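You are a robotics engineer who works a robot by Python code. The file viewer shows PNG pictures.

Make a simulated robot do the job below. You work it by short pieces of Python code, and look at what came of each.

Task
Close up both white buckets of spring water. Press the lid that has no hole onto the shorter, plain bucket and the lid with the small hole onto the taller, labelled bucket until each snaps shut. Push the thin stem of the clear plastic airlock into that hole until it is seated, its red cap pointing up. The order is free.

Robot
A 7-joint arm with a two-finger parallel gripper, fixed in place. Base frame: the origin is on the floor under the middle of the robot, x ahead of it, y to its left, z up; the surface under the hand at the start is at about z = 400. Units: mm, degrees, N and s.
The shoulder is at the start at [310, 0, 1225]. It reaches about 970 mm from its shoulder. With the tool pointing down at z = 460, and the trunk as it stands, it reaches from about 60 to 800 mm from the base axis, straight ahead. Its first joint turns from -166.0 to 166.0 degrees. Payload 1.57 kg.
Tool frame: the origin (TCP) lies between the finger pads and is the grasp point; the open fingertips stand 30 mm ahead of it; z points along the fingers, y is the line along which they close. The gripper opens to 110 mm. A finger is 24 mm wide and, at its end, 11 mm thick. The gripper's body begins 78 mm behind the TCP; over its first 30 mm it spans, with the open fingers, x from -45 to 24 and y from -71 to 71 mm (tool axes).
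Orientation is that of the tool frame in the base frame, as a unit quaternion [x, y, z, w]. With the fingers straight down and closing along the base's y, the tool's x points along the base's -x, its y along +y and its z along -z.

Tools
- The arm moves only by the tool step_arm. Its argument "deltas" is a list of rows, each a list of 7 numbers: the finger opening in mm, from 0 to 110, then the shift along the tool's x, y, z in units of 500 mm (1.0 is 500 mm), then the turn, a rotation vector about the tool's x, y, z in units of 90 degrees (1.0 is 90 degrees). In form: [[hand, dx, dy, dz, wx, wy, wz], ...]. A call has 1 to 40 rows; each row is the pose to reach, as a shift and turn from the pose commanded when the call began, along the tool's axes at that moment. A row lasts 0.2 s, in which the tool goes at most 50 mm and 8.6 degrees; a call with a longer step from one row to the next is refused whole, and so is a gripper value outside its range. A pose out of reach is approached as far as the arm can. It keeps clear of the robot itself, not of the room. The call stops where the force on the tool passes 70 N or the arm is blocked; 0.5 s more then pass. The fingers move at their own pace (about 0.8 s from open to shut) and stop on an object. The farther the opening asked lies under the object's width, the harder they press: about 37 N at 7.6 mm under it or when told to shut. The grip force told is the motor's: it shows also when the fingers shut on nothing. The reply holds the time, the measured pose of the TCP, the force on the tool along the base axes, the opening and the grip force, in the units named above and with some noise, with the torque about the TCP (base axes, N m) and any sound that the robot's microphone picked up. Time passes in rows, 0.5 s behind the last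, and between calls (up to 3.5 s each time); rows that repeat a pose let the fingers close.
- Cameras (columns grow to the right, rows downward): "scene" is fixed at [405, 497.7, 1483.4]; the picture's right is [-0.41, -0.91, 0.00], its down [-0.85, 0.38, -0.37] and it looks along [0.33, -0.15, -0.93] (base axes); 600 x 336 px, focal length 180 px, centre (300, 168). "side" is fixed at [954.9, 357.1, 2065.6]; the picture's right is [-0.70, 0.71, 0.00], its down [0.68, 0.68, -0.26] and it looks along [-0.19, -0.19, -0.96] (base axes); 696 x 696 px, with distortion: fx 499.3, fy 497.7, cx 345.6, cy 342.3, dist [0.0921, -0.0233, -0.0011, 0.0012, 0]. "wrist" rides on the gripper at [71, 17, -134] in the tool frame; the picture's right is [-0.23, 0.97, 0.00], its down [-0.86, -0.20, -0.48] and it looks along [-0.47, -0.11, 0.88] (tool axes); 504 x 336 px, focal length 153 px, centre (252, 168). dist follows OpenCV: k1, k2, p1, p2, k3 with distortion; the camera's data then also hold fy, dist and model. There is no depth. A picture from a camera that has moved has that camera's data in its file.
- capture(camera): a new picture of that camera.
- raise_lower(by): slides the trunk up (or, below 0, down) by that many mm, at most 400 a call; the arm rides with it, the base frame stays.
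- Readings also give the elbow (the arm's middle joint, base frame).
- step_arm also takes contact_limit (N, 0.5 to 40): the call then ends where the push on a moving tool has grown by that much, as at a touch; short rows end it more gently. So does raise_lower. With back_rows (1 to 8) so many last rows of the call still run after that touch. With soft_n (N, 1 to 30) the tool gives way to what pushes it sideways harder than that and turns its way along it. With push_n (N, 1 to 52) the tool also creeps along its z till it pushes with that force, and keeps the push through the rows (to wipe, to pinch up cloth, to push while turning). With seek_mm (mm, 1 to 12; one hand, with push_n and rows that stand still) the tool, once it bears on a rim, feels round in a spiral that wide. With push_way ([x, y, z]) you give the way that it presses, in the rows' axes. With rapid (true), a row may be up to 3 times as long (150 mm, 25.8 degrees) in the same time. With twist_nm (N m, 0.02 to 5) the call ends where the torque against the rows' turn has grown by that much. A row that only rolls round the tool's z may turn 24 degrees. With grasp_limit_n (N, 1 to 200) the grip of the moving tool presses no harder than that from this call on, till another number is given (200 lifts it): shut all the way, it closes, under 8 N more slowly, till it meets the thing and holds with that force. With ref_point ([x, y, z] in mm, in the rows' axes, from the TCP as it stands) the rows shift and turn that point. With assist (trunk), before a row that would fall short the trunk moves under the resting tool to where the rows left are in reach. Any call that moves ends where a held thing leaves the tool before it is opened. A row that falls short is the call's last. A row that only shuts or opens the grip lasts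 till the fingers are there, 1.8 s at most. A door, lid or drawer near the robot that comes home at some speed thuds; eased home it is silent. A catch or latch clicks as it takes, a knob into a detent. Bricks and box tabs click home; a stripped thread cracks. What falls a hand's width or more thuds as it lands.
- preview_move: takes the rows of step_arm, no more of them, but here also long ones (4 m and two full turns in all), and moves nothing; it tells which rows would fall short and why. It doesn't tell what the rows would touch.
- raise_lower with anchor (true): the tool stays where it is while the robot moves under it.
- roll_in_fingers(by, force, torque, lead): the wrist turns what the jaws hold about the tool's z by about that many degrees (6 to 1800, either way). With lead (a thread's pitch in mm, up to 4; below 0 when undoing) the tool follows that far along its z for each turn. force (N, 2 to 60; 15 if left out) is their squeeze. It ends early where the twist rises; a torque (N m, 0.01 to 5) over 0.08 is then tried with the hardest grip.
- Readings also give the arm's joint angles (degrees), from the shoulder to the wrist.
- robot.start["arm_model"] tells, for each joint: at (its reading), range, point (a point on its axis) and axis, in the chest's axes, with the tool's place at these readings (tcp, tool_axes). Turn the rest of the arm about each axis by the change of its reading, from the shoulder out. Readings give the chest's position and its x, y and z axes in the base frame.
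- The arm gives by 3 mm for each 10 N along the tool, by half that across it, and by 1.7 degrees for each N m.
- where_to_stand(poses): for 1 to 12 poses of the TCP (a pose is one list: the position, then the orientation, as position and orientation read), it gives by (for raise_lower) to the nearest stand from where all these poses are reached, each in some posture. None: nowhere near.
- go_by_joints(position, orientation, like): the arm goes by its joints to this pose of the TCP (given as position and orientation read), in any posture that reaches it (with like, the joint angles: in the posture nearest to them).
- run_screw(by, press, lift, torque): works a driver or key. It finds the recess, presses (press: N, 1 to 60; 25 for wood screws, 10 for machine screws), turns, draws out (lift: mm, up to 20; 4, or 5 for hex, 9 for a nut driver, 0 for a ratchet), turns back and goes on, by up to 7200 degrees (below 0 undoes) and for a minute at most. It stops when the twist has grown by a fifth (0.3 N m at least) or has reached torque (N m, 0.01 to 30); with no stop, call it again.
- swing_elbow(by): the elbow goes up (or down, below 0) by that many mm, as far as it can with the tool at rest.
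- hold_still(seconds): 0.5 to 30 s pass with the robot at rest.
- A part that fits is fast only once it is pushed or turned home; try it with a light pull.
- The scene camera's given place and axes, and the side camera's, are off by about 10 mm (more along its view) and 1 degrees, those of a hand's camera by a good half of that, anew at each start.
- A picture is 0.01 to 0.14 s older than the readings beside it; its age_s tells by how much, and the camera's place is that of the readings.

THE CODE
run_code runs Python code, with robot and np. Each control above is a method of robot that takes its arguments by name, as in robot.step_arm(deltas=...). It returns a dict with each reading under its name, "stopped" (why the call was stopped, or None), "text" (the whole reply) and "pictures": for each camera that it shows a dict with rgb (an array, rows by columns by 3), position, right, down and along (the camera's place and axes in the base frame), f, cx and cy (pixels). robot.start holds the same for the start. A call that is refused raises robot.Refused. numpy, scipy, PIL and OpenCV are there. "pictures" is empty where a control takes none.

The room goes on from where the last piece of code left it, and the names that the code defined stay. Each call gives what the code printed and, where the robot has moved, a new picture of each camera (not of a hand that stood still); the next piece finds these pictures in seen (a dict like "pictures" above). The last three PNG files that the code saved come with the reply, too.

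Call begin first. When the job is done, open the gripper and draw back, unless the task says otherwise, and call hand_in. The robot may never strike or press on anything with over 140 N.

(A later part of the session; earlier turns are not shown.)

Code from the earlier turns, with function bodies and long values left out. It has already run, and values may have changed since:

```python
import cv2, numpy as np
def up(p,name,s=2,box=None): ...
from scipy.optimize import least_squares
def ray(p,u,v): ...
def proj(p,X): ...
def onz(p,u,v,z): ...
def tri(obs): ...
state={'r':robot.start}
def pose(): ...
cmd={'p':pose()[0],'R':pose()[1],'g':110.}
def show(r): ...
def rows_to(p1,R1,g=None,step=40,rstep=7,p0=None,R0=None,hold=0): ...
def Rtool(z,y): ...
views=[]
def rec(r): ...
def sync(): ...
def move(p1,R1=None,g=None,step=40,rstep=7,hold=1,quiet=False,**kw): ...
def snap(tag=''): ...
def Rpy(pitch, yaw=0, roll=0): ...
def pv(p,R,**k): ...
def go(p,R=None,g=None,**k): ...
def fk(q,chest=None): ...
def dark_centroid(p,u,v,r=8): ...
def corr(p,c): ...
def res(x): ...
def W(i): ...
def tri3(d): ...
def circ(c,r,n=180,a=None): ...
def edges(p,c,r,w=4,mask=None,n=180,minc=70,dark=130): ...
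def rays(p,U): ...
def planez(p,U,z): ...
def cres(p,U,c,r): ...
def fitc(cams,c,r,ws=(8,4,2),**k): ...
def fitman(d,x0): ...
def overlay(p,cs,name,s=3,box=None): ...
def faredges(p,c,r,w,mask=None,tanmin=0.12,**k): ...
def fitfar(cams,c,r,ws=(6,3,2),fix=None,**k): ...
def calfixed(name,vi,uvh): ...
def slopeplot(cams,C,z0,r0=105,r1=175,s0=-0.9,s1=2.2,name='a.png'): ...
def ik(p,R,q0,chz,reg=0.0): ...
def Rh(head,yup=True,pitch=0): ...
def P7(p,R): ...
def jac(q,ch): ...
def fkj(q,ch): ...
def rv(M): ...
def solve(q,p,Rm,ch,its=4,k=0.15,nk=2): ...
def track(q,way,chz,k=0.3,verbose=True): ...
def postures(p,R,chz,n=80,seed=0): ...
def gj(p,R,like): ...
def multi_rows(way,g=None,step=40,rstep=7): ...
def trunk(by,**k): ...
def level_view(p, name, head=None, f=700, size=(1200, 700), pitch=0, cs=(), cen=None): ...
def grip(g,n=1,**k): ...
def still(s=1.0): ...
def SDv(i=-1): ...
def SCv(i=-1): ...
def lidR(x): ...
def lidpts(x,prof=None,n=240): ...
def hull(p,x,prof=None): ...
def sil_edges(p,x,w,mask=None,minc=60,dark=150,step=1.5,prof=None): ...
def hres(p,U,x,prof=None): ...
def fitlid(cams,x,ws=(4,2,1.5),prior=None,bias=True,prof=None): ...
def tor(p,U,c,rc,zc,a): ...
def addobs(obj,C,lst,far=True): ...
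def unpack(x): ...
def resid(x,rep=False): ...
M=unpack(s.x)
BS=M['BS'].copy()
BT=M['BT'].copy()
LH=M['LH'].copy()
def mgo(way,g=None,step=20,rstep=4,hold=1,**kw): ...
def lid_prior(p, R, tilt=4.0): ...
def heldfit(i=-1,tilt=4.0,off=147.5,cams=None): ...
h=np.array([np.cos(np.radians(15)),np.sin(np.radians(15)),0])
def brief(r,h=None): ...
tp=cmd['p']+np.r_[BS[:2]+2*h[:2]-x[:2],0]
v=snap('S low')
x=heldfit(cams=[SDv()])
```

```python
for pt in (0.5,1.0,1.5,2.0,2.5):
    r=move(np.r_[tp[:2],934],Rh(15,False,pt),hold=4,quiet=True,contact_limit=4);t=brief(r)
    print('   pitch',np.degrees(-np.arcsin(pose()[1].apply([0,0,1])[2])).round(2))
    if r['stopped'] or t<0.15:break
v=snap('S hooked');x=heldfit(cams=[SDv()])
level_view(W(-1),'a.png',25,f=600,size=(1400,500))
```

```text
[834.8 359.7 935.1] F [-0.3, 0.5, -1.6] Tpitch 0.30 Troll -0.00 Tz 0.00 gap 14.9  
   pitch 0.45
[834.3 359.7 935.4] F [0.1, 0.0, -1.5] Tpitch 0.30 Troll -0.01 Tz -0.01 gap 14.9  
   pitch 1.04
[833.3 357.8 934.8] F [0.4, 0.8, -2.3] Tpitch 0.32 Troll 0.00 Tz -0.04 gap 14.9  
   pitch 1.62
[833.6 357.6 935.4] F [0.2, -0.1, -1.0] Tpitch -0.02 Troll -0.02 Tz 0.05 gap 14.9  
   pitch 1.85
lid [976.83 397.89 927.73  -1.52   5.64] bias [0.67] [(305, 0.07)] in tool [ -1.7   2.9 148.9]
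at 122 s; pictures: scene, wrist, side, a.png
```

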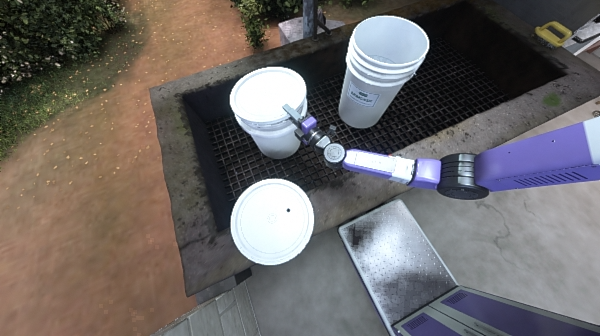

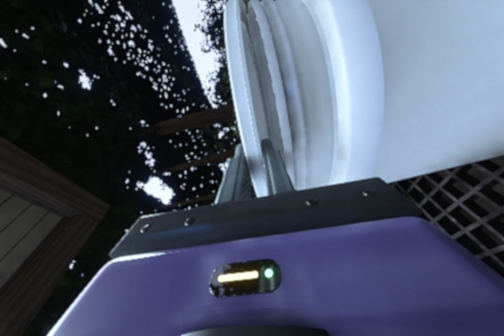

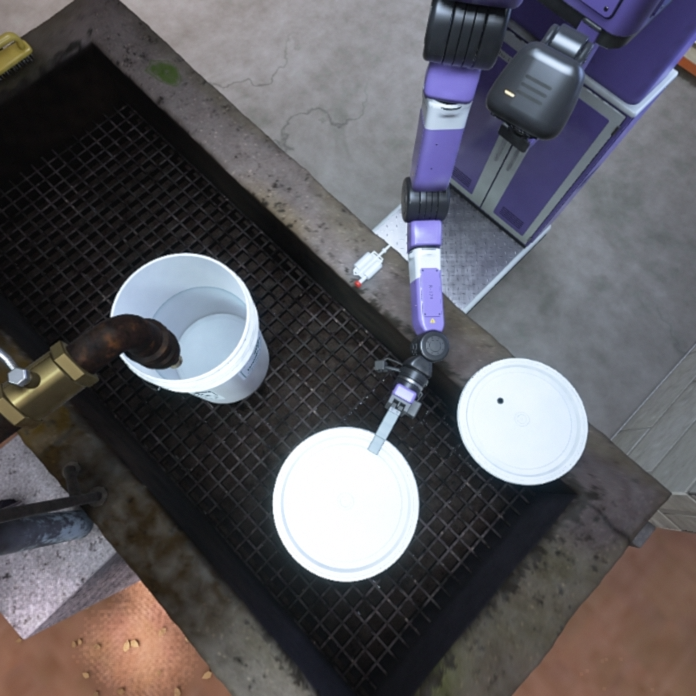

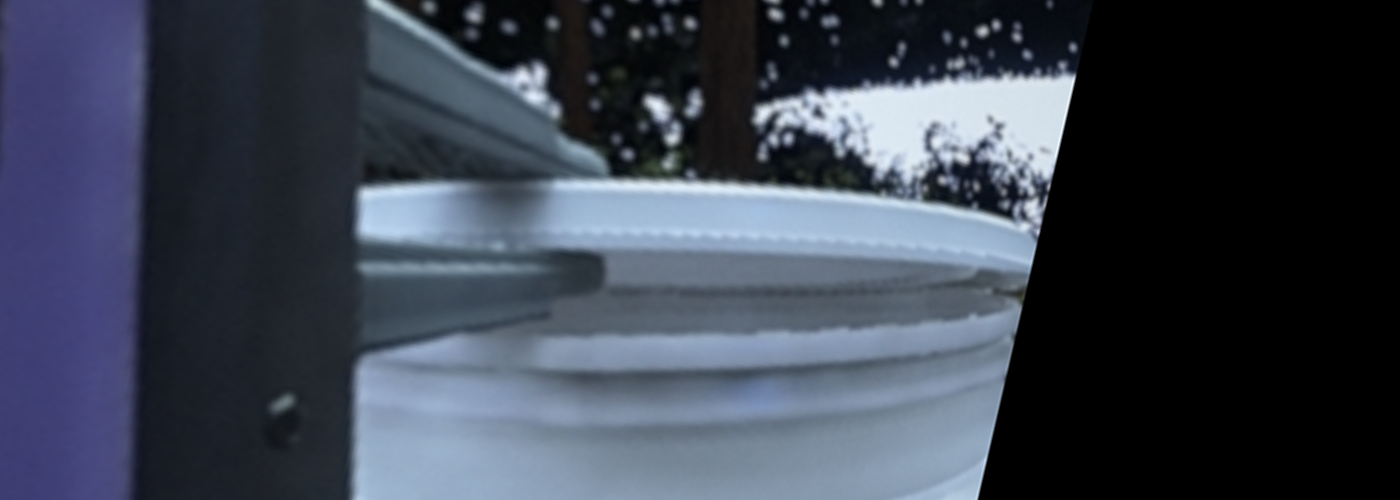

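```python
p0=cmd['p'].copy()
r=move(p0+[0,0,2],g=23,hold=4,quiet=True);brief(r)
v=snap('S open');heldfit(cams=[SDv()])
r=move(p0+[0,0,2]-20*h,step=2,hold=2,quiet=True,contact_limit=6);brief(r)
v=snap('S back20');heldfit(cams=[SDv()],off=167)
level_view(W(-1),'a.png',25,f=600,size=(1400,500));up(v['side'],'b.png',5,(255,400,440,600))
```

```text
[834.2 359.7 937.6] F [-0.4, 0.0, -1.9] Tpitch -0.01 Troll -0.02 Tz -0.01 gap 22.9  
lid [976.71 398.03 930.02  -1.52   5.61] bias [0.47] [(306, 0.08)] in tool [  0.1   2.9 147.7]
[814.4 353.8 936.9] F [-0.1, -0.1, -1.3] Tpitch 0.01 Troll 0.01 Tz 0.00 gap 22.9  
lid [972.16 396.36 929.32  -1.52   5.6 ] bias [0.54] [(306, 0.1)] in tool [  0.    2.4 163.6]
at 125 s; pictures: scene, wrist, side, a.png, b.png
```

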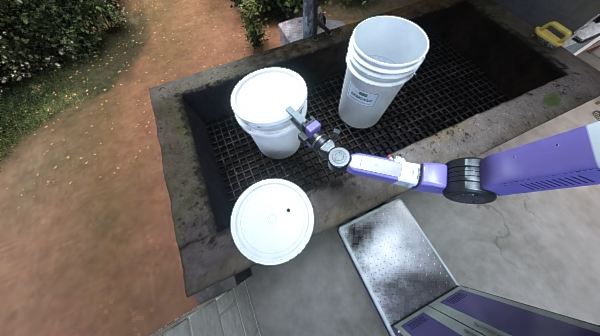

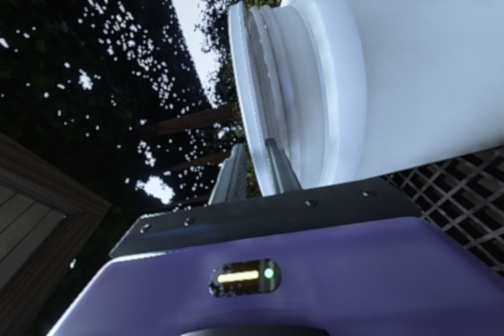

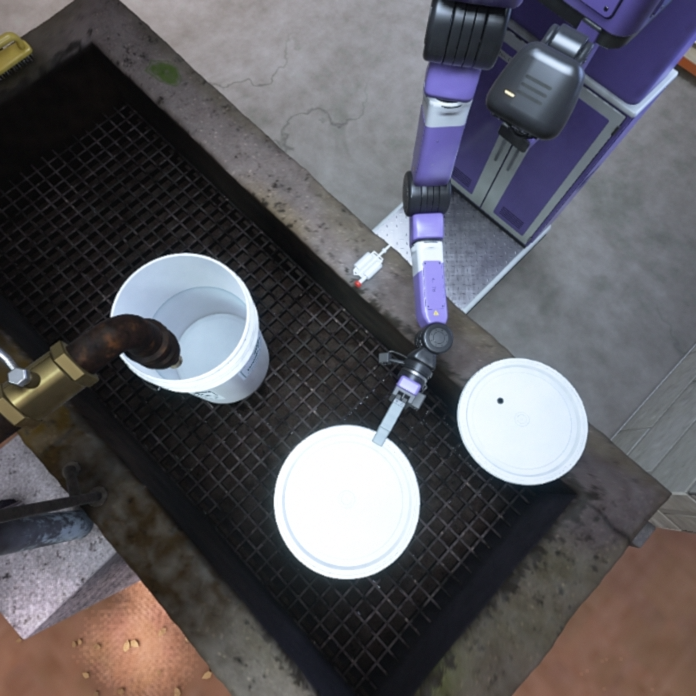

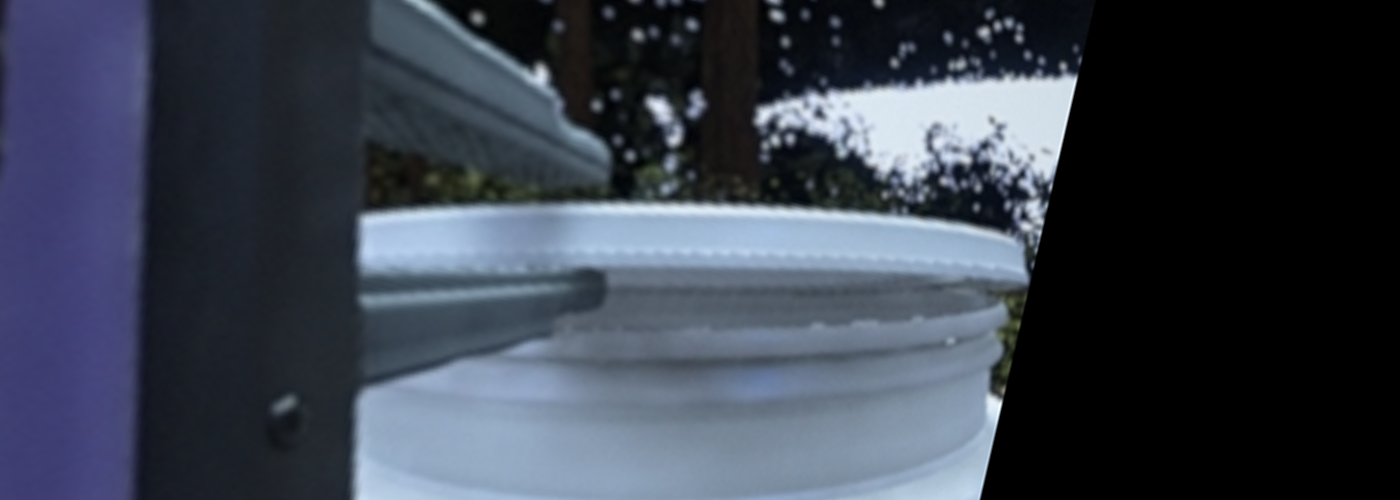

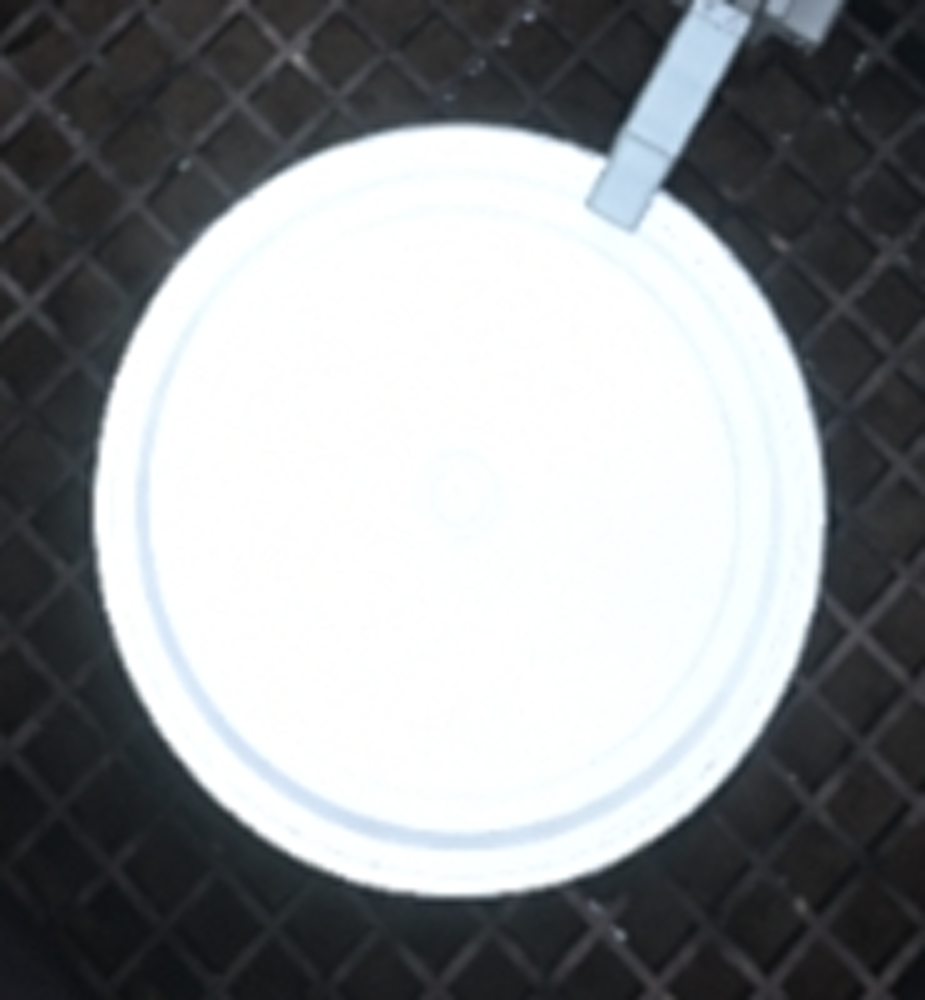

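```python
r=move(cmd['p']+[0,0,-5],step=1,hold=2,quiet=True,contact_limit=3);brief(r)
if r['stopped']:
    r=move(cmd['p']+[0,0,1.5],step=1,hold=2,quiet=True);brief(r)
r=move(cmd['p']-12*h,step=2,hold=2,quiet=True,contact_limit=6);brief(r)
v=snap('S back32');heldfit(cams=[SDv()],off=175);level_view(W(-1),'a.png',25,f=600,size=(1400,500))
r=move(cmd['p']-22*h,step=2,hold=3,quiet=True,contact_limit=6);brief(r);print(r['text'])
v=snap('S released')
level_view(W(-1),'b.png',25,f=700,size=(1400,500));up(v['side'],'c.png',5,(255,400,440,600))
def restfit(i,C,z,cams=None):
    x=np.r_[C[:2],z,0,0];cams=cams or [SDv(i),SCv(i)]
    for w in (4,2,1.5):
        E=[(q,sil_edges(q,x,w,dark=110)) for q in cams];E=[(q,U) for q,U in E if len(U)>8]
        def f(y): return np.concatenate([hres(q,U,y[:5])-y[5+k] for k,(q,U) in enumerate(E)]+[(y[5:]-[M['b']['sd'] if 'dist' in q else M['b']['sc'] for q,U in E])/0.1,[(y[2]-z)/5],y[3:5]/1])
        s=least_squares(f,np.r_[x,np.zeros(len(E))],loss='soft_l1',f_scale=0.25);x=s.x[:5]
    print('lid',x.round(2),'off',(x[:2]-C[:2]).round(1),'bias',s.x[5:].round(2),[(len(U),float(np.median(np.abs(hres(q,U,x)-s.x[5+k])).round(2))) for k,(q,U) in enumerate(E)])
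    return x
restfit(-1,BS,914);restfit(-1,BS,914,[SDv()])
```

```text
[813.7 354.2 932.3] F [-0.8, 0.1, -0.7] Tpitch -0.02 Troll -0.02 Tz 0.04 gap 22.9  
[803.1 351.4 930.3] F [0.6, -0.9, -0.4] Tpitch -0.01 Troll -0.03 Tz 0.00 gap 22.9  
lid [972.33 396.71 922.48  -1.55   5.71] bias [0.85] [(303, 0.14)] in tool [  0.3   1.9 175.4]
[781.1 346.2 930.3] F [-0.4, -0.7, 0.6] Tpitch 0.01 Troll -0.02 Tz 0.01 gap 22.7  
time_s: 132.7
position: [781.1, 346.2, 930.3]
orientation: [0.57, -0.436, 0.424, -0.552]
wrist_force: [-0.4, -0.7, 0.6]
mean force: [-0.09, 0.21, -0.03]
wrist_torque: [-0.02, 0.0, 0.01]
finger_gap: 22.7
finger_force: 0.1
joint angles: [-34.8, 0.0, -15.2, 81.9, -98.4, -35.3, 11.4]
elbow: [337.6, 29.2, 1024.7]
joints allow a turn about the tool's z of: [160.0, -180.0]
trunk travel left (down, up): [-581.0, 29.0]
chest position: [310.7, 1.5, 1405.7]
chest axes: [[1.0, 0.0, -0.0004], [0.0, 1.0, -0.0006], [0.0004, 0.0006, 1.0]]
lid [973.93 397.25 909.39  -0.76   0.11] off [-1.1  0.3] bias [0.77 0.54] [(309, 0.05), (91, 0.13)]
lid [973.87 397.   909.31  -0.07  -0.06] off [-1.2  0. ] bias [0.76] [(309, 0.05)]
at 133 s; pictures: scene, wrist, side, a.png, b.png, c.png
```

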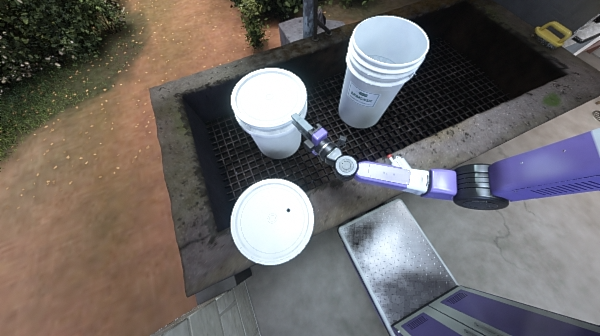

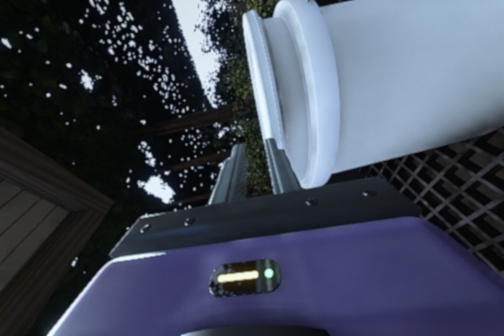

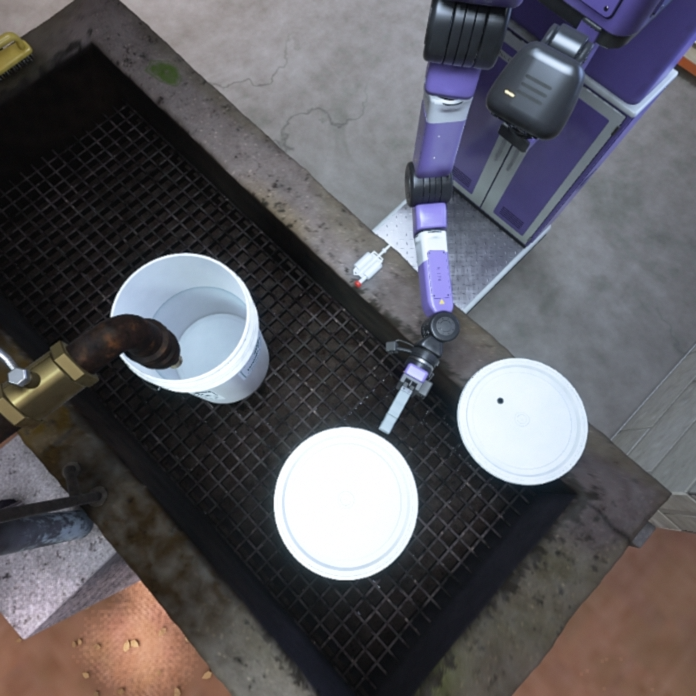

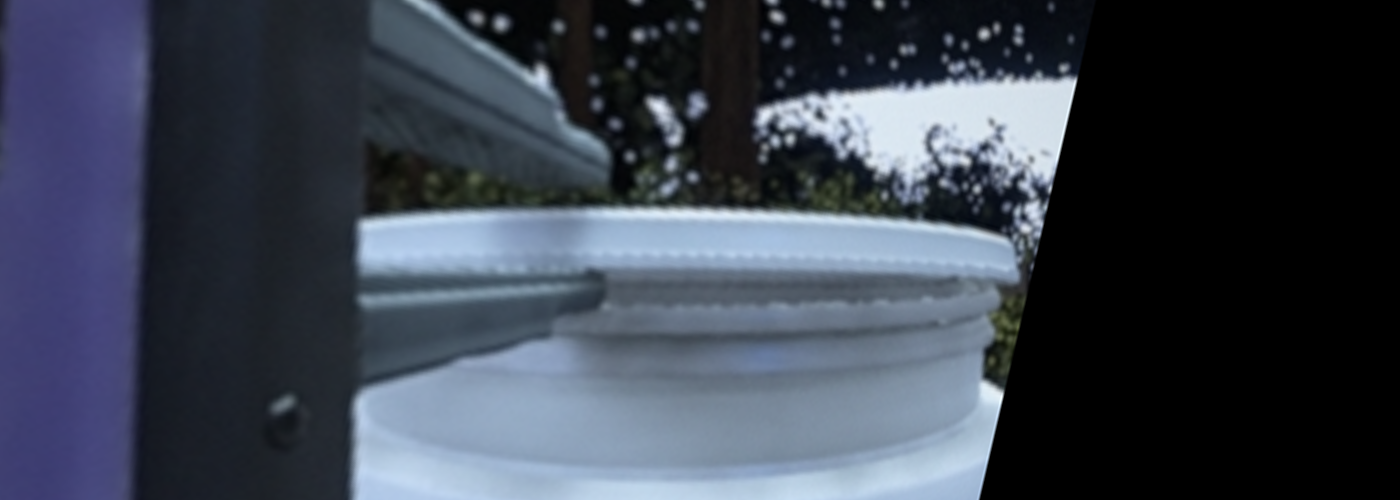

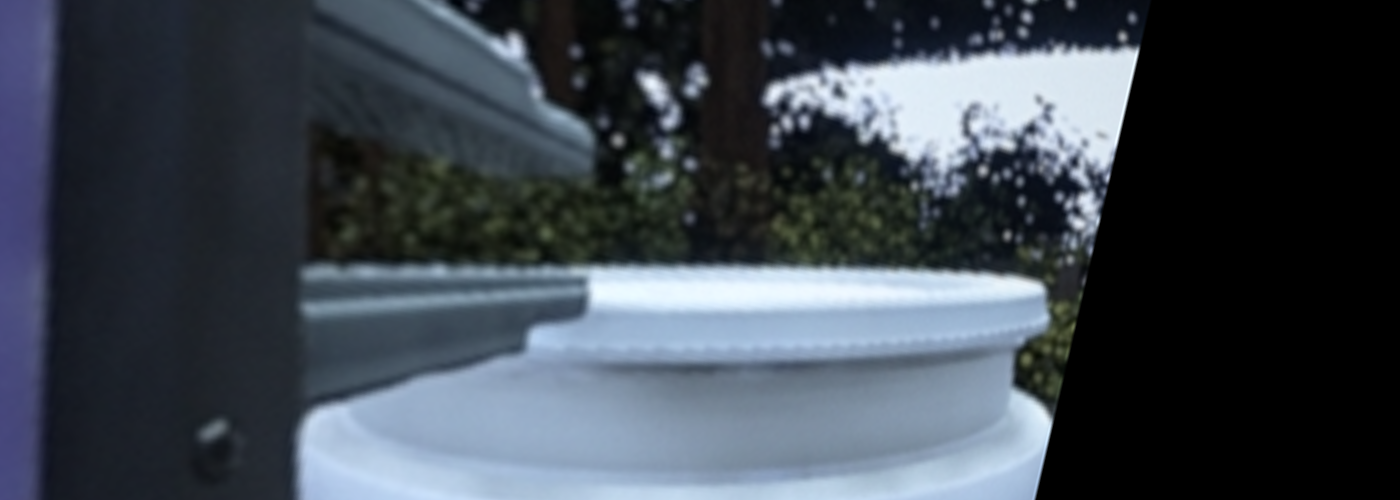

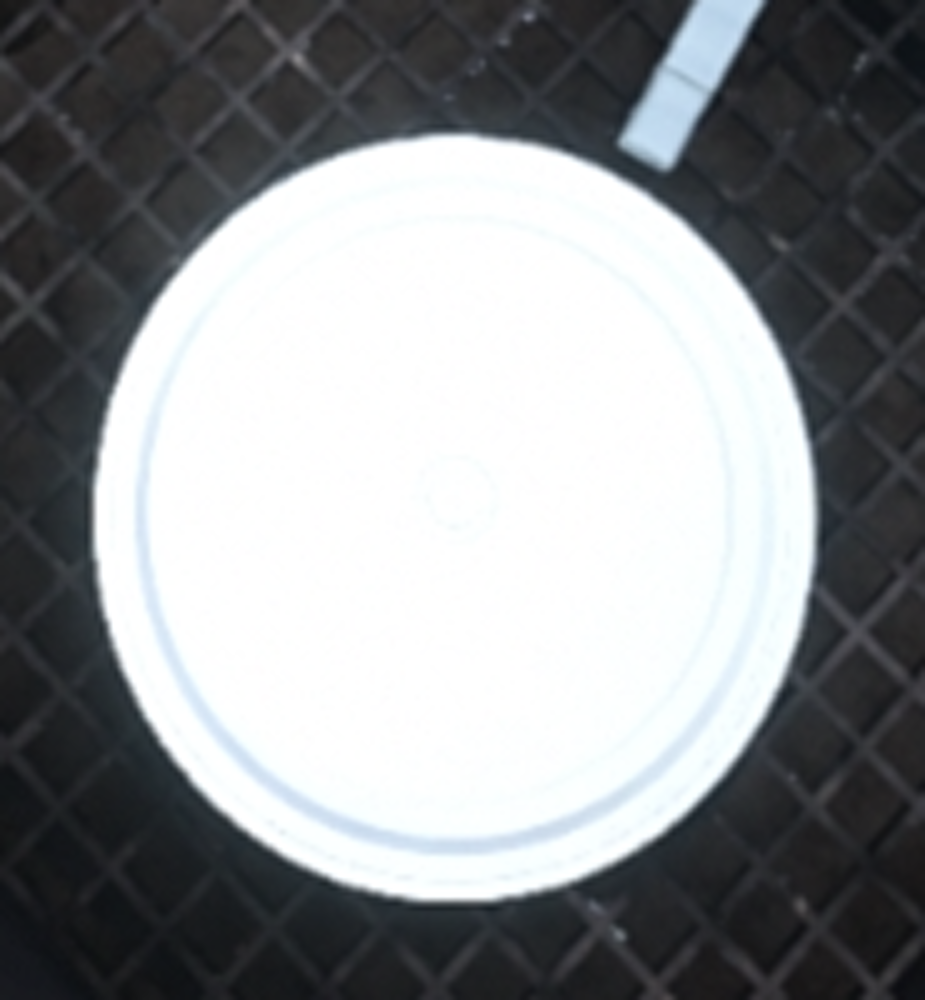

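```python
def hv(a): return np.array([np.cos(np.radians(a)),np.sin(np.radians(a)),0])
mgo([(cmd['p']-40*h+[0,0,30],Rh(15,False))],g=50)
q=state['r']['joint angles']
for psi,chz in ((10,1130),(8,1100)):
    g_=np.r_[LH[:2],783.5]-156*hv(psi);T_=np.r_[BT[:2],0]-156*hv(-15)
    print(psi,chz,g_,T_)
    way=[([560,300,990],Rh(12,False)),([330,380,1000],Rh(psi,False)),(g_-50*hv(psi)+[0,0,1405-chz],Rh(psi,False)),(g_-50*hv(psi),Rh(psi,False),chz),(g_,Rh(psi,False)),(g_+[0,0,1430-chz],Rh(psi,False),1430),([560,300,1080],Rh(0,False)),([700,50,1080],Rh(-10,False)),(T_+[0,0,1080],Rh(-15,False)),(T_+[0,0,1024],Rh(-15,False))]
    track(q,way,1405)
```

```text
t 133.7 p [741.1, 333.6, 963.1] q [0.563, -0.431, 0.428, -0.56] F [0.7, 0.2, -0.9] T [0.01, -0.01, 0.01] gap 50.1 0.1 stop None
   J [-35.5, -6.3, -16.3, 92.7, -95.7, -36.7, 5.1] elbow [299.0, 2.4, 1023.8] trunk [-581.0, 29.0]
   err [-2.4 -0.3  2.1] [-0.04  0.34  0.17]
10 1130 [372.39517551 546.87035287 783.5       ] [ 802.10233727 -102.74273537    0.        ]
   [560. 300. 990.] q [ -42.  -23.  -29.  108. -102.  -57.    3.] elbow [ 209.  -67. 1042.] wrist [322. 250. 990.] err 0.0 margin 39
   [ 330.  380. 1000.] q [ -10.  -14.  -98.   88. -104.  -98.    0.] elbow [ 205.   19. 1038.] wrist [  91.  338. 1000.] err 0.0 margin 14
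   [ 323.15478786  538.18794399 1058.5       ] q [  32.  -39. -113.   66. -127.  -81.    5.] elbow [ 112.  162. 1121.] wrist [  84.  496. 1058.] err 0.0 margin 21
   [323.15478786 538.18794399 783.5       ] q [  31.  -40. -111.   66. -129.  -80.    6.] elbow [108. 163. 849.] wrist [ 84. 496. 783.] err 0.0 margin 34
   [372.39517551 546.87035287 783.5       ] q [  34.  -39. -110.   69. -127.  -75.    5.] elbow [124. 169. 842.] wrist [133. 505. 783.] err 0.0 margin 36
   [ 372.39517551  546.87035287 1083.5       ] q [  34.  -39. -110.   69. -128.  -75.    5.] elbow [ 124.  169. 1142.] wrist [ 133.  505. 1083.] err 0.0 margin 36
   [ 560.  300. 1080.] q [ -14.  -25.  -53.  113. -106.  -62.   -8.] elbow [ 167.   -6. 1075.] wrist [ 317.  300. 1080.] err 0.0 margin 34
   [ 700.   50. 1080.] q [-14. -32.  -9. 127. -86. -32. -10.] elbow [ 145.  -36. 1086.] wrist [ 461.   92. 1080.] err 0.0 margin 20
   [ 802.10233727 -102.74273537 1080.        ] q [-18. -19.  19. 118. -52. -19. -33.] elbow [ 228.  -41. 1059.] wrist [ 567.  -40. 1080.] err 0.0 margin 21
   [ 802.10233727 -102.74273537 1024.        ] q [ -1. -18.   7. 109. -82. -10.  -6.] elbow [ 230.   -6. 1056.] wrist [ 567.  -40. 1024.] err 0.0 margin 32
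8 1100 [371.54336626 552.24846483 783.5       ] [ 802.10233727 -102.74273537    0.        ]
   [560. 300. 990.] q [ -42.  -23.  -29.  108. -102.  -57.    3.] elbow [ 209.  -67. 1042.] wrist [322. 250. 990.] err 0.0 margin 39
   [ 330.  380. 1000.] q [  -5.  -15. -103.   86. -104. -100.    0.] elbow [ 203.   28. 1039.] wrist [  89.  346. 1000.] err 0.0 margin 11
   [ 322.02996282  545.28980979 1088.5       ] q [  33.  -42. -114.   66. -128.  -82.    3.] elbow [ 105.  175. 1133.] wrist [  81.  512. 1088.] err 0.0 margin 19
   [322.02996282 545.28980979 783.5       ] q [  32.  -43. -112.   66. -130.  -81.    3.] elbow [100. 175. 832.] wrist [ 81. 512. 783.] err 0.0 margin 33
   [371.54336626 552.24846483 783.5       ] q [  35.  -42. -111.   70. -129.  -75.    2.] elbow [116. 181. 824.] wrist [131. 518. 783.] err 0.0 margin 35
   [ 371.54336626  552.24846483 1113.5       ] q [  35.  -41. -111.   70. -129.  -75.    2.] elbow [ 116.  181. 1154.] wrist [ 131.  518. 1113.] err 0.0 margin 35
   [ 560.  300. 1080.] q [ -14.  -25.  -53.  113. -106.  -62.   -8.] elbow [ 167.   -6. 1075.] wrist [ 317.  300. 1080.] err 0.0 margin 34
   [ 700.   50. 1080.] q [-14. -32.  -9. 127. -86. -32. -10.] elbow [ 145.  -35. 1087.] wrist [ 461.   92. 1080.] err 0.0 margin 20
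   [ 802.10233727 -102.74273537 1080.        ] q [-18. -19.  19. 118. -52. -19. -33.] elbow [ 228.  -41. 1059.] wrist [ 567.  -40. 1080.] err 0.0 margin 21
   [ 802.10233727 -102.74273537 1024.        ] q [ -1. -18.   7. 109. -82.  -9.  -6.] elbow [ 230.   -6. 1056.] wrist [ 567.  -40. 1024.] err 0.0 margin 32
at 134 s; pictures: scene, wrist, side
```

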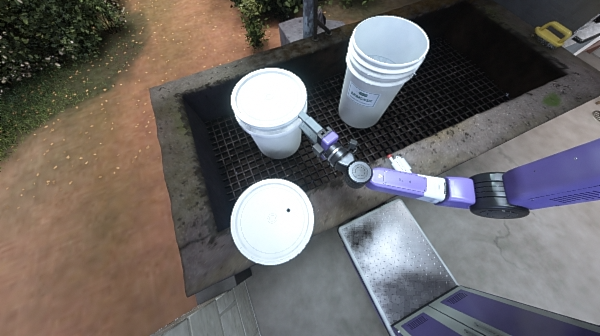

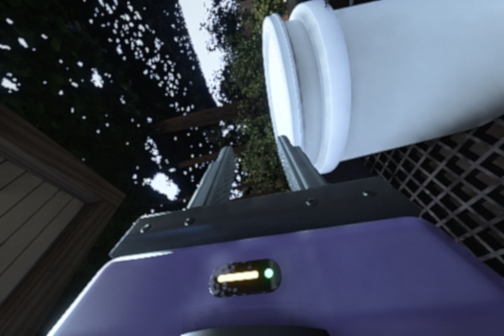

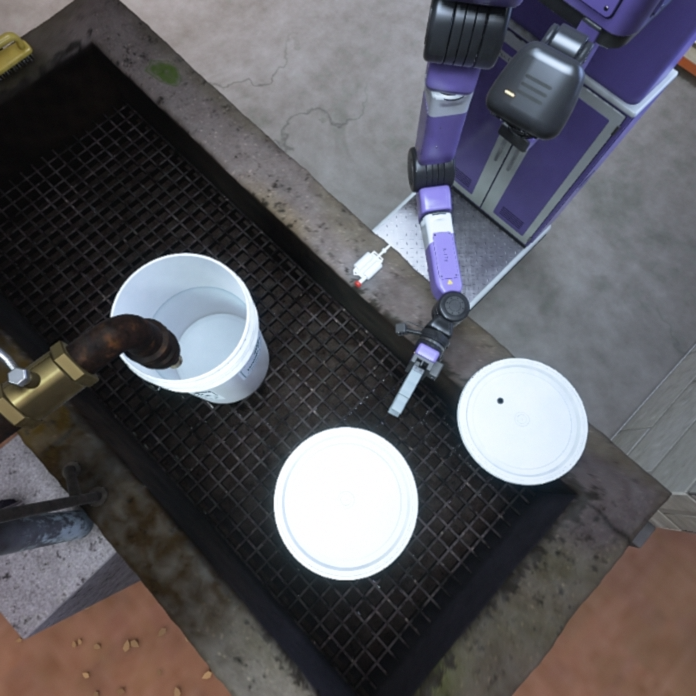

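```python
psi=7;hh=hv(psi);gH=np.r_[LH[:2],783.5]-156*hh
mgo([([560,300,1000],Rh(12,False)),([340,400,1030],Rh(psi,False)),(gH-60*hh+[0,0,300],Rh(psi,False))],step=35)
print(cmd['p'])
```

```text
t 139.1 p [313.1, 550.3, 1083.0] q [0.531, -0.466, 0.469, -0.53] F [-0.7, 0.3, 0.0] T [-0.01, 0.03, 0.02] gap 50.1 0.0 stop None
   J [-110.3, 31.5, -7.8, 62.4, -87.4, -110.1, -4.0] elbow [225.0, 214.6, 1098.7] trunk [-581.0, 29.0]
   err [ 1.5  2.7 -0.5] [-0.22 -0.13  0.22]
[ 311.63521623  547.63569041 1083.5       ]
at 139 s; pictures: scene, wrist, side
```

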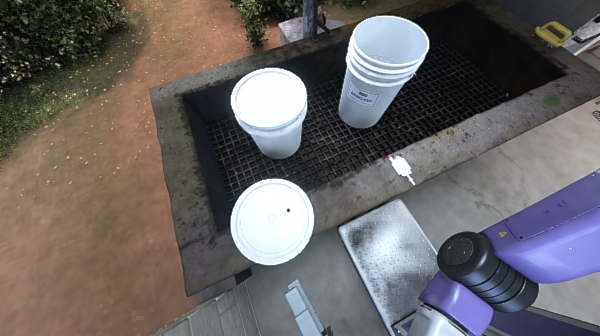

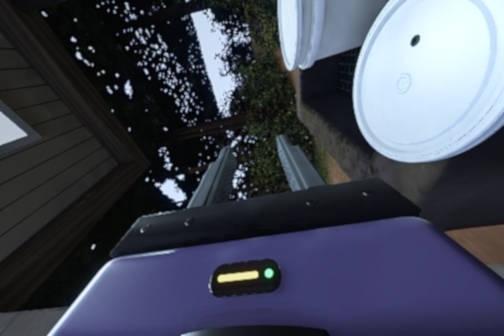

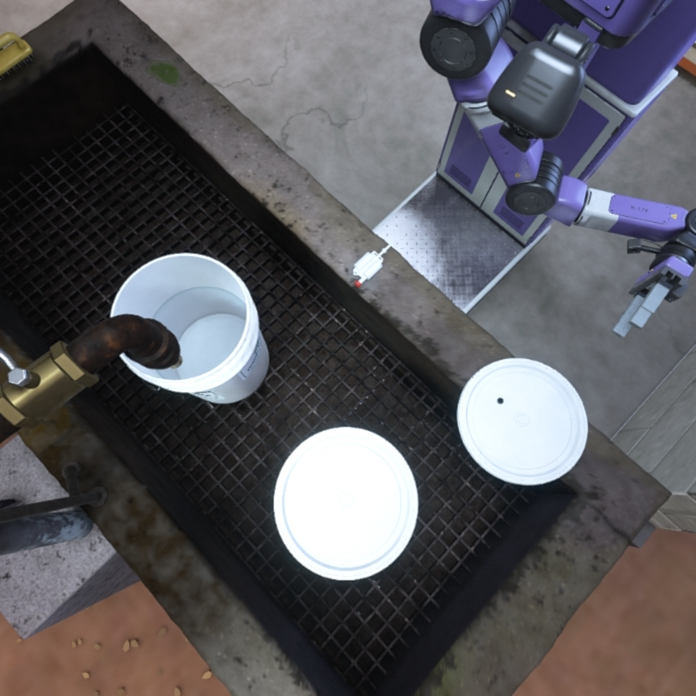

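```python
T_=np.r_[BT[:2],0]-156*hv(-15)
wayH=[(gH+[0,0,300],Rh(psi,False)),([560,300,1080],Rh(0,False)),([700,50,1080],Rh(-10,False)),(T_+[0,0,1080],Rh(-15,False)),(T_+[0,0,1024],Rh(-15,False))]
print(robot.preview_move(deltas=multi_rows(wayH))['text'])
track(state['r']['joint angles'],wayH,1405)
trunk(-270)
v=snap('H side hi');level_view(W(-1),'a.png',15,f=600,size=(1400,500),cs=[[LH[0],LH[1],791.5,156.1],[LH[0],LH[1],775.5,156.1]])
```

```text
every row is in reach
   [ 371.18798533  554.94785101 1083.5       ] q [-107.   28.   -4.   67.  -90. -103.   -6.] elbow [ 246.  205. 1089.] wrist [ 130.  525. 1083.] err 0.0 margin 7
   [ 560.  300. 1080.] q [-96. -11.   6. 117. -89. -90. -16.] elbow [ 318.  -36. 1024.] wrist [ 317.  300. 1080.] err 0.0 margin 13
   [ 700.   50. 1080.] q [-80. -37.  24. 131. -73. -71.  -6.] elbow [ 289. -202. 1080.] wrist [ 461.   92. 1080.] err 0.0 margin 16
   [ 802.10233727 -102.74273537 1080.        ] q [-78. -42.  49. 122. -59. -54.  -2.] elbow [ 291. -237. 1105.] wrist [ 567.  -40. 1080.] err 0.0 margin 17
   [ 802.10233727 -102.74273537 1024.        ] q [-77. -39.  45. 113. -68. -51.   8.] elbow [ 287. -221. 1093.] wrist [ 567.  -40. 1024.] err 0.0 margin 28
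t 142.9 p [311.7, 551.4, 812.8] q [0.531, -0.466, 0.469, -0.53] F [0.3, -0.5, 0.4] T [0.0, 0.0, 0.01] gap 50.1 0.0 stop None
   J [-111.3, 31.6, -6.0, 62.1, -88.3, -109.5, -3.9] elbow [225.0, 214.4, 832.2] trunk [-311.0, 299.0]
at 143 s; pictures: scene, wrist, side, a.png
```

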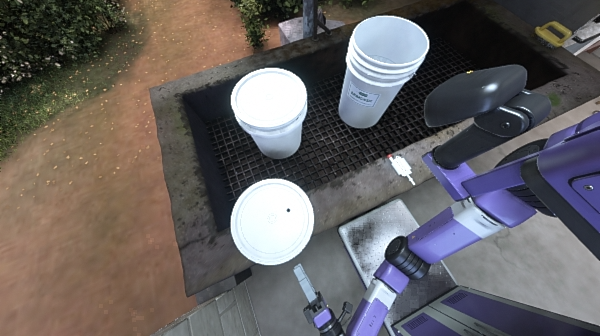

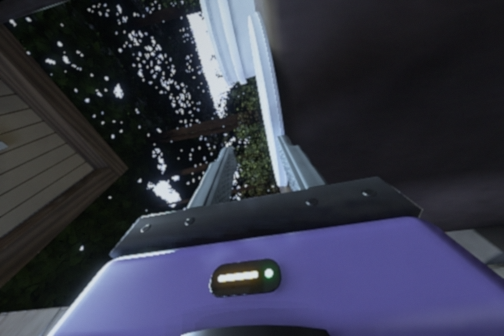

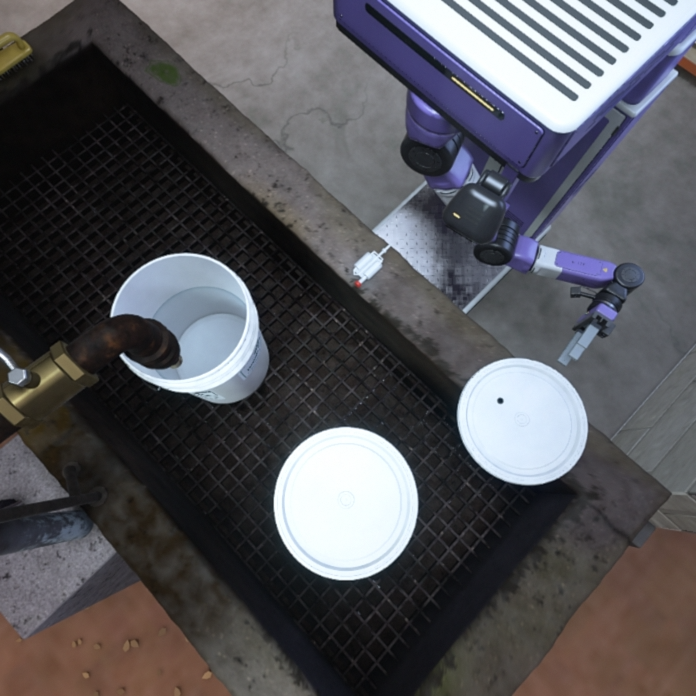

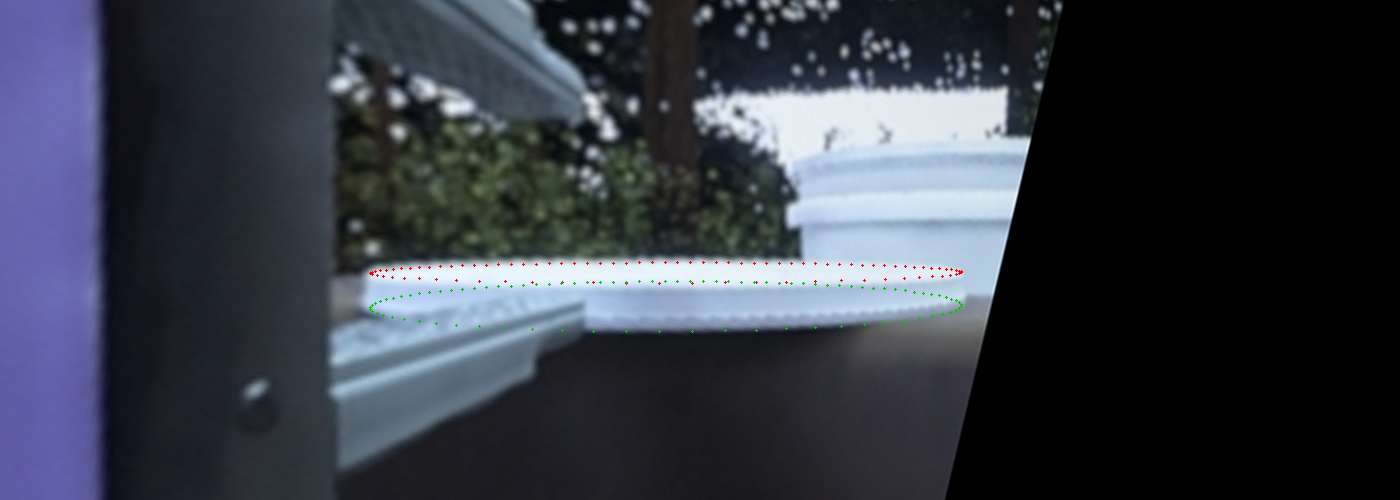

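```python
trunk(-30)
go(gH-30*hh-[0,2,0],g=45,step=15)
r=move(gH+3*hh-[0,2,0],g=45,step=4,contact_limit=3,hold=3)
v=snap('H pregrasp');level_view(W(-1),'a.png',15,pitch=-5,f=500,size=(1400,500))
p,R=pose();print(R.inv().apply(np.r_[LH[:2],783.5]-p))
```

```text
t 143.9 p [311.8, 549.1, 783.2] q [0.531, -0.466, 0.469, -0.53] F [0.7, -1.1, -0.3] T [-0.01, -0.01, 0.01] gap 50.1 0.1 stop None
   J [-111.3, 31.5, -6.1, 62.3, -88.3, -109.6, -4.0] elbow [223.4, 213.0, 801.4] trunk [-281.0, 329.0]
t 144.8 p [343.1, 551.2, 783.2] q [0.53, -0.467, 0.47, -0.53] F [-0.1, 0.5, 0.4] T [0.0, 0.0, 0.04] gap 44.8 0.0 stop None
   J [-108.2, 29.5, -6.1, 65.7, -88.6, -106.7, -5.4] elbow [236.9, 210.6, 792.3] trunk [-281.0, 329.0]
   err [ 1.7  1.9 -0.3] 0.25
!!  time_s: 147.3
position: [372.3, 554.7, 782.4]
orientation: [0.531, -0.466, 0.469, -0.53]
wrist_force: [-0.4, 0.0, -1.0]
wrist_torque: [-0.02, 0.01, 0.01]
finger_gap: 44.8
finger_force: 0.0
joint angles: [-105.2, 28.3, -6.1, 67.6, -88.6, -103.7, -6.0]
elbow: [250.5, 205.6, 788.5]
joints allow a turn about the tool's z of: [170.0, -160.0]
trunk travel left (down, up): [-281.0, 329.0]
chest position: [310.3, 1.1, 1105.1]
chest axes: [[1.0, 0.0, -0.0002], [0.0, 1.0, -0.0011], [0.0002, 0.0011, 1.0]]
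stopped in row 10: the force on the tool changed by as much as was asked; the commanded pose now lies on the row's line, as far along as the tool got
t 147.3 p [372.3, 554.7, 782.4] q [0.531, -0.466, 0.469, -0.53] F [-0.4, 0.0, -1.0] T [-0.02, 0.01, 0.01] gap 44.8 0.0 stop stopped in row 10: the force on the tool changed by as much as was asked; the commanded pose now lies on the row's line, as far along as the tool got
   J [-105.2, 28.3, -6.1, 67.6, -88.6, -103.7, -6.0] elbow [250.5, 205.6, 788.5] trunk [-281.0, 329.0]
   err [-1.9  1.4 -1.1] 0.34
[  0.22854535  -0.82886592 154.92846858]
at 147 s; pictures: scene, wrist, side, a.png
```

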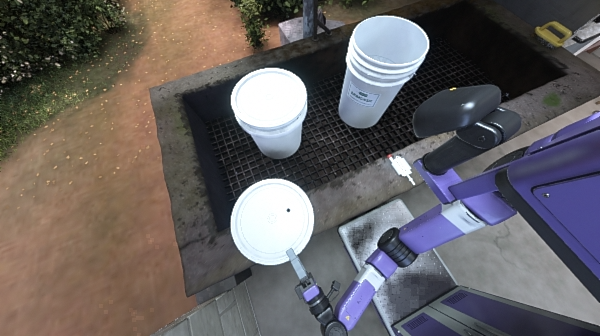

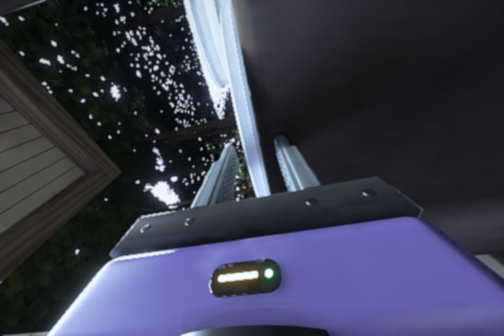

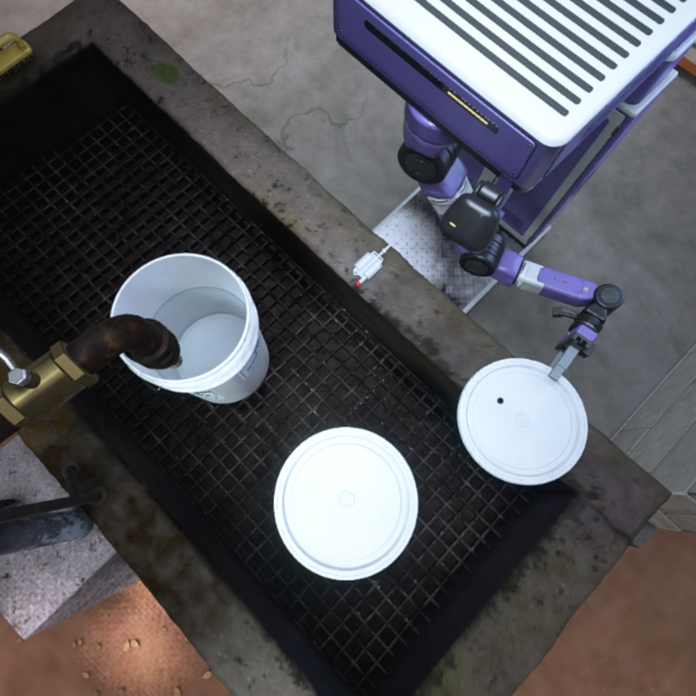

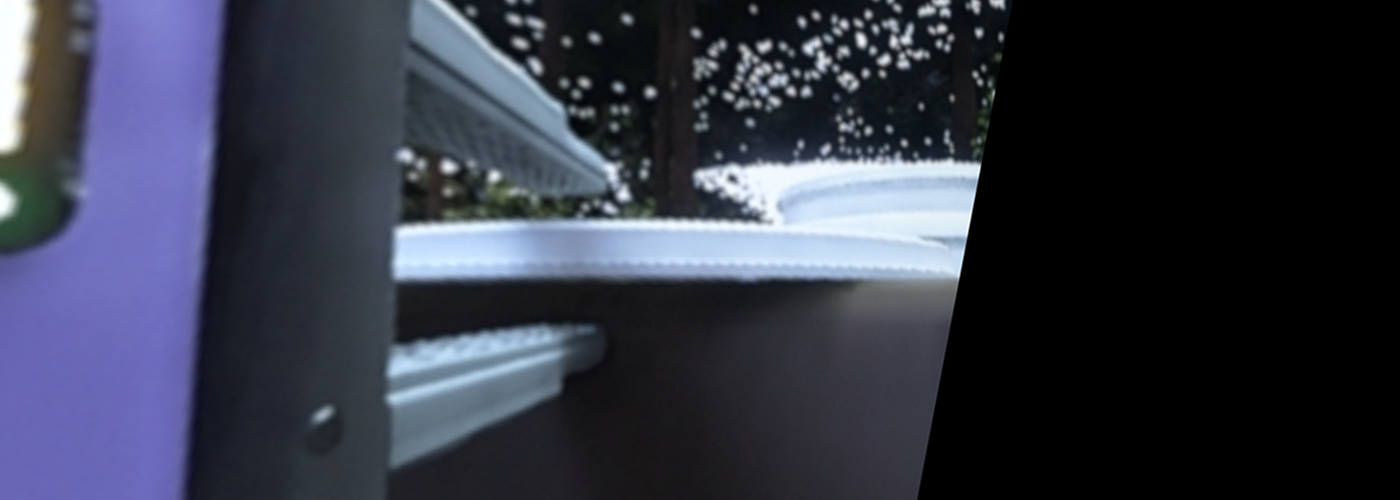

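```python
r=move(cmd['p']-1*hh+[0,-1.5,2.5],Rh(psi,False),g=30,hold=2,quiet=True);brief(r)
grip(22,2);grip(0,3)
gp=pose();print(gp[1].inv().apply(np.r_[LH[:2],783.5]-gp[0]))
r=move(cmd['p']+[0,0,15]-3*hh,step=4,hold=3,quiet=True);brief(r)
r=move(cmd['p']+[0,0,25],step=5,hold=3,quiet=True);brief(r)
v=snap('H lifted');level_view(W(-1),'a.png',17,f=500,size=(1400,500))
r=still(3)
v=snap('H lifted b');level_view(W(-1),'b.png',17,f=500,size=(1400,500))
```

```text
[371.4 554.2 786.3] F [0.7, -0.3, 0.7] Tpitch 0.01 Troll -0.01 Tz -0.03 gap 29.6  
t 148.9 p [371.6, 552.8, 785.4] q [-0.53, 0.468, -0.468, 0.531] F [0.1, 1.1, 0.1] T [0.01, -0.02, 0.01] gap 21.8 0.0 stop None
   J [-105.2, 27.9, -6.2, 68.7, -88.7, -103.9, -6.5] elbow [252.6, 203.0, 786.1] trunk [-281.0, 329.0]
t 150.1 p [370.6, 552.5, 786.0] q [-0.524, 0.466, -0.471, 0.535] F [0.0, 0.1, 2.8] T [0.11, -0.58, -0.04] gap 14.8 36.8 stop None
   J [-105.1, 28.0, -6.5, 68.2, -89.5, -103.9, -6.2] elbow [251.4, 203.3, 788.7] trunk [-281.0, 329.0]
[ -2.35158192   5.07454253 156.81985206]
[367.9 552.5 799.8] F [0.1, 0.2, -2.5] Tpitch 0.26 Troll 0.04 Tz 0.02 gap 14.6  
[369.3 550.4 823.7] F [-0.5, -0.1, -0.2] Tpitch 0.33 Troll -0.02 Tz -0.02 gap 14.8  
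t 156.3 p [369.2, 550.5, 823.9] q [0.533, -0.471, 0.465, -0.527] F [0.0, -0.4, 0.8] T [-0.05, 0.34, 0.0] gap 14.8 37.0 stop None
   J [-104.8, 28.3, -7.0, 75.3, -89.5, -104.4, -13.6] elbow [252.5, 207.3, 790.1] trunk [-281.0, 329.0]
at 156 s; pictures: scene, wrist, side, a.png, b.png
```

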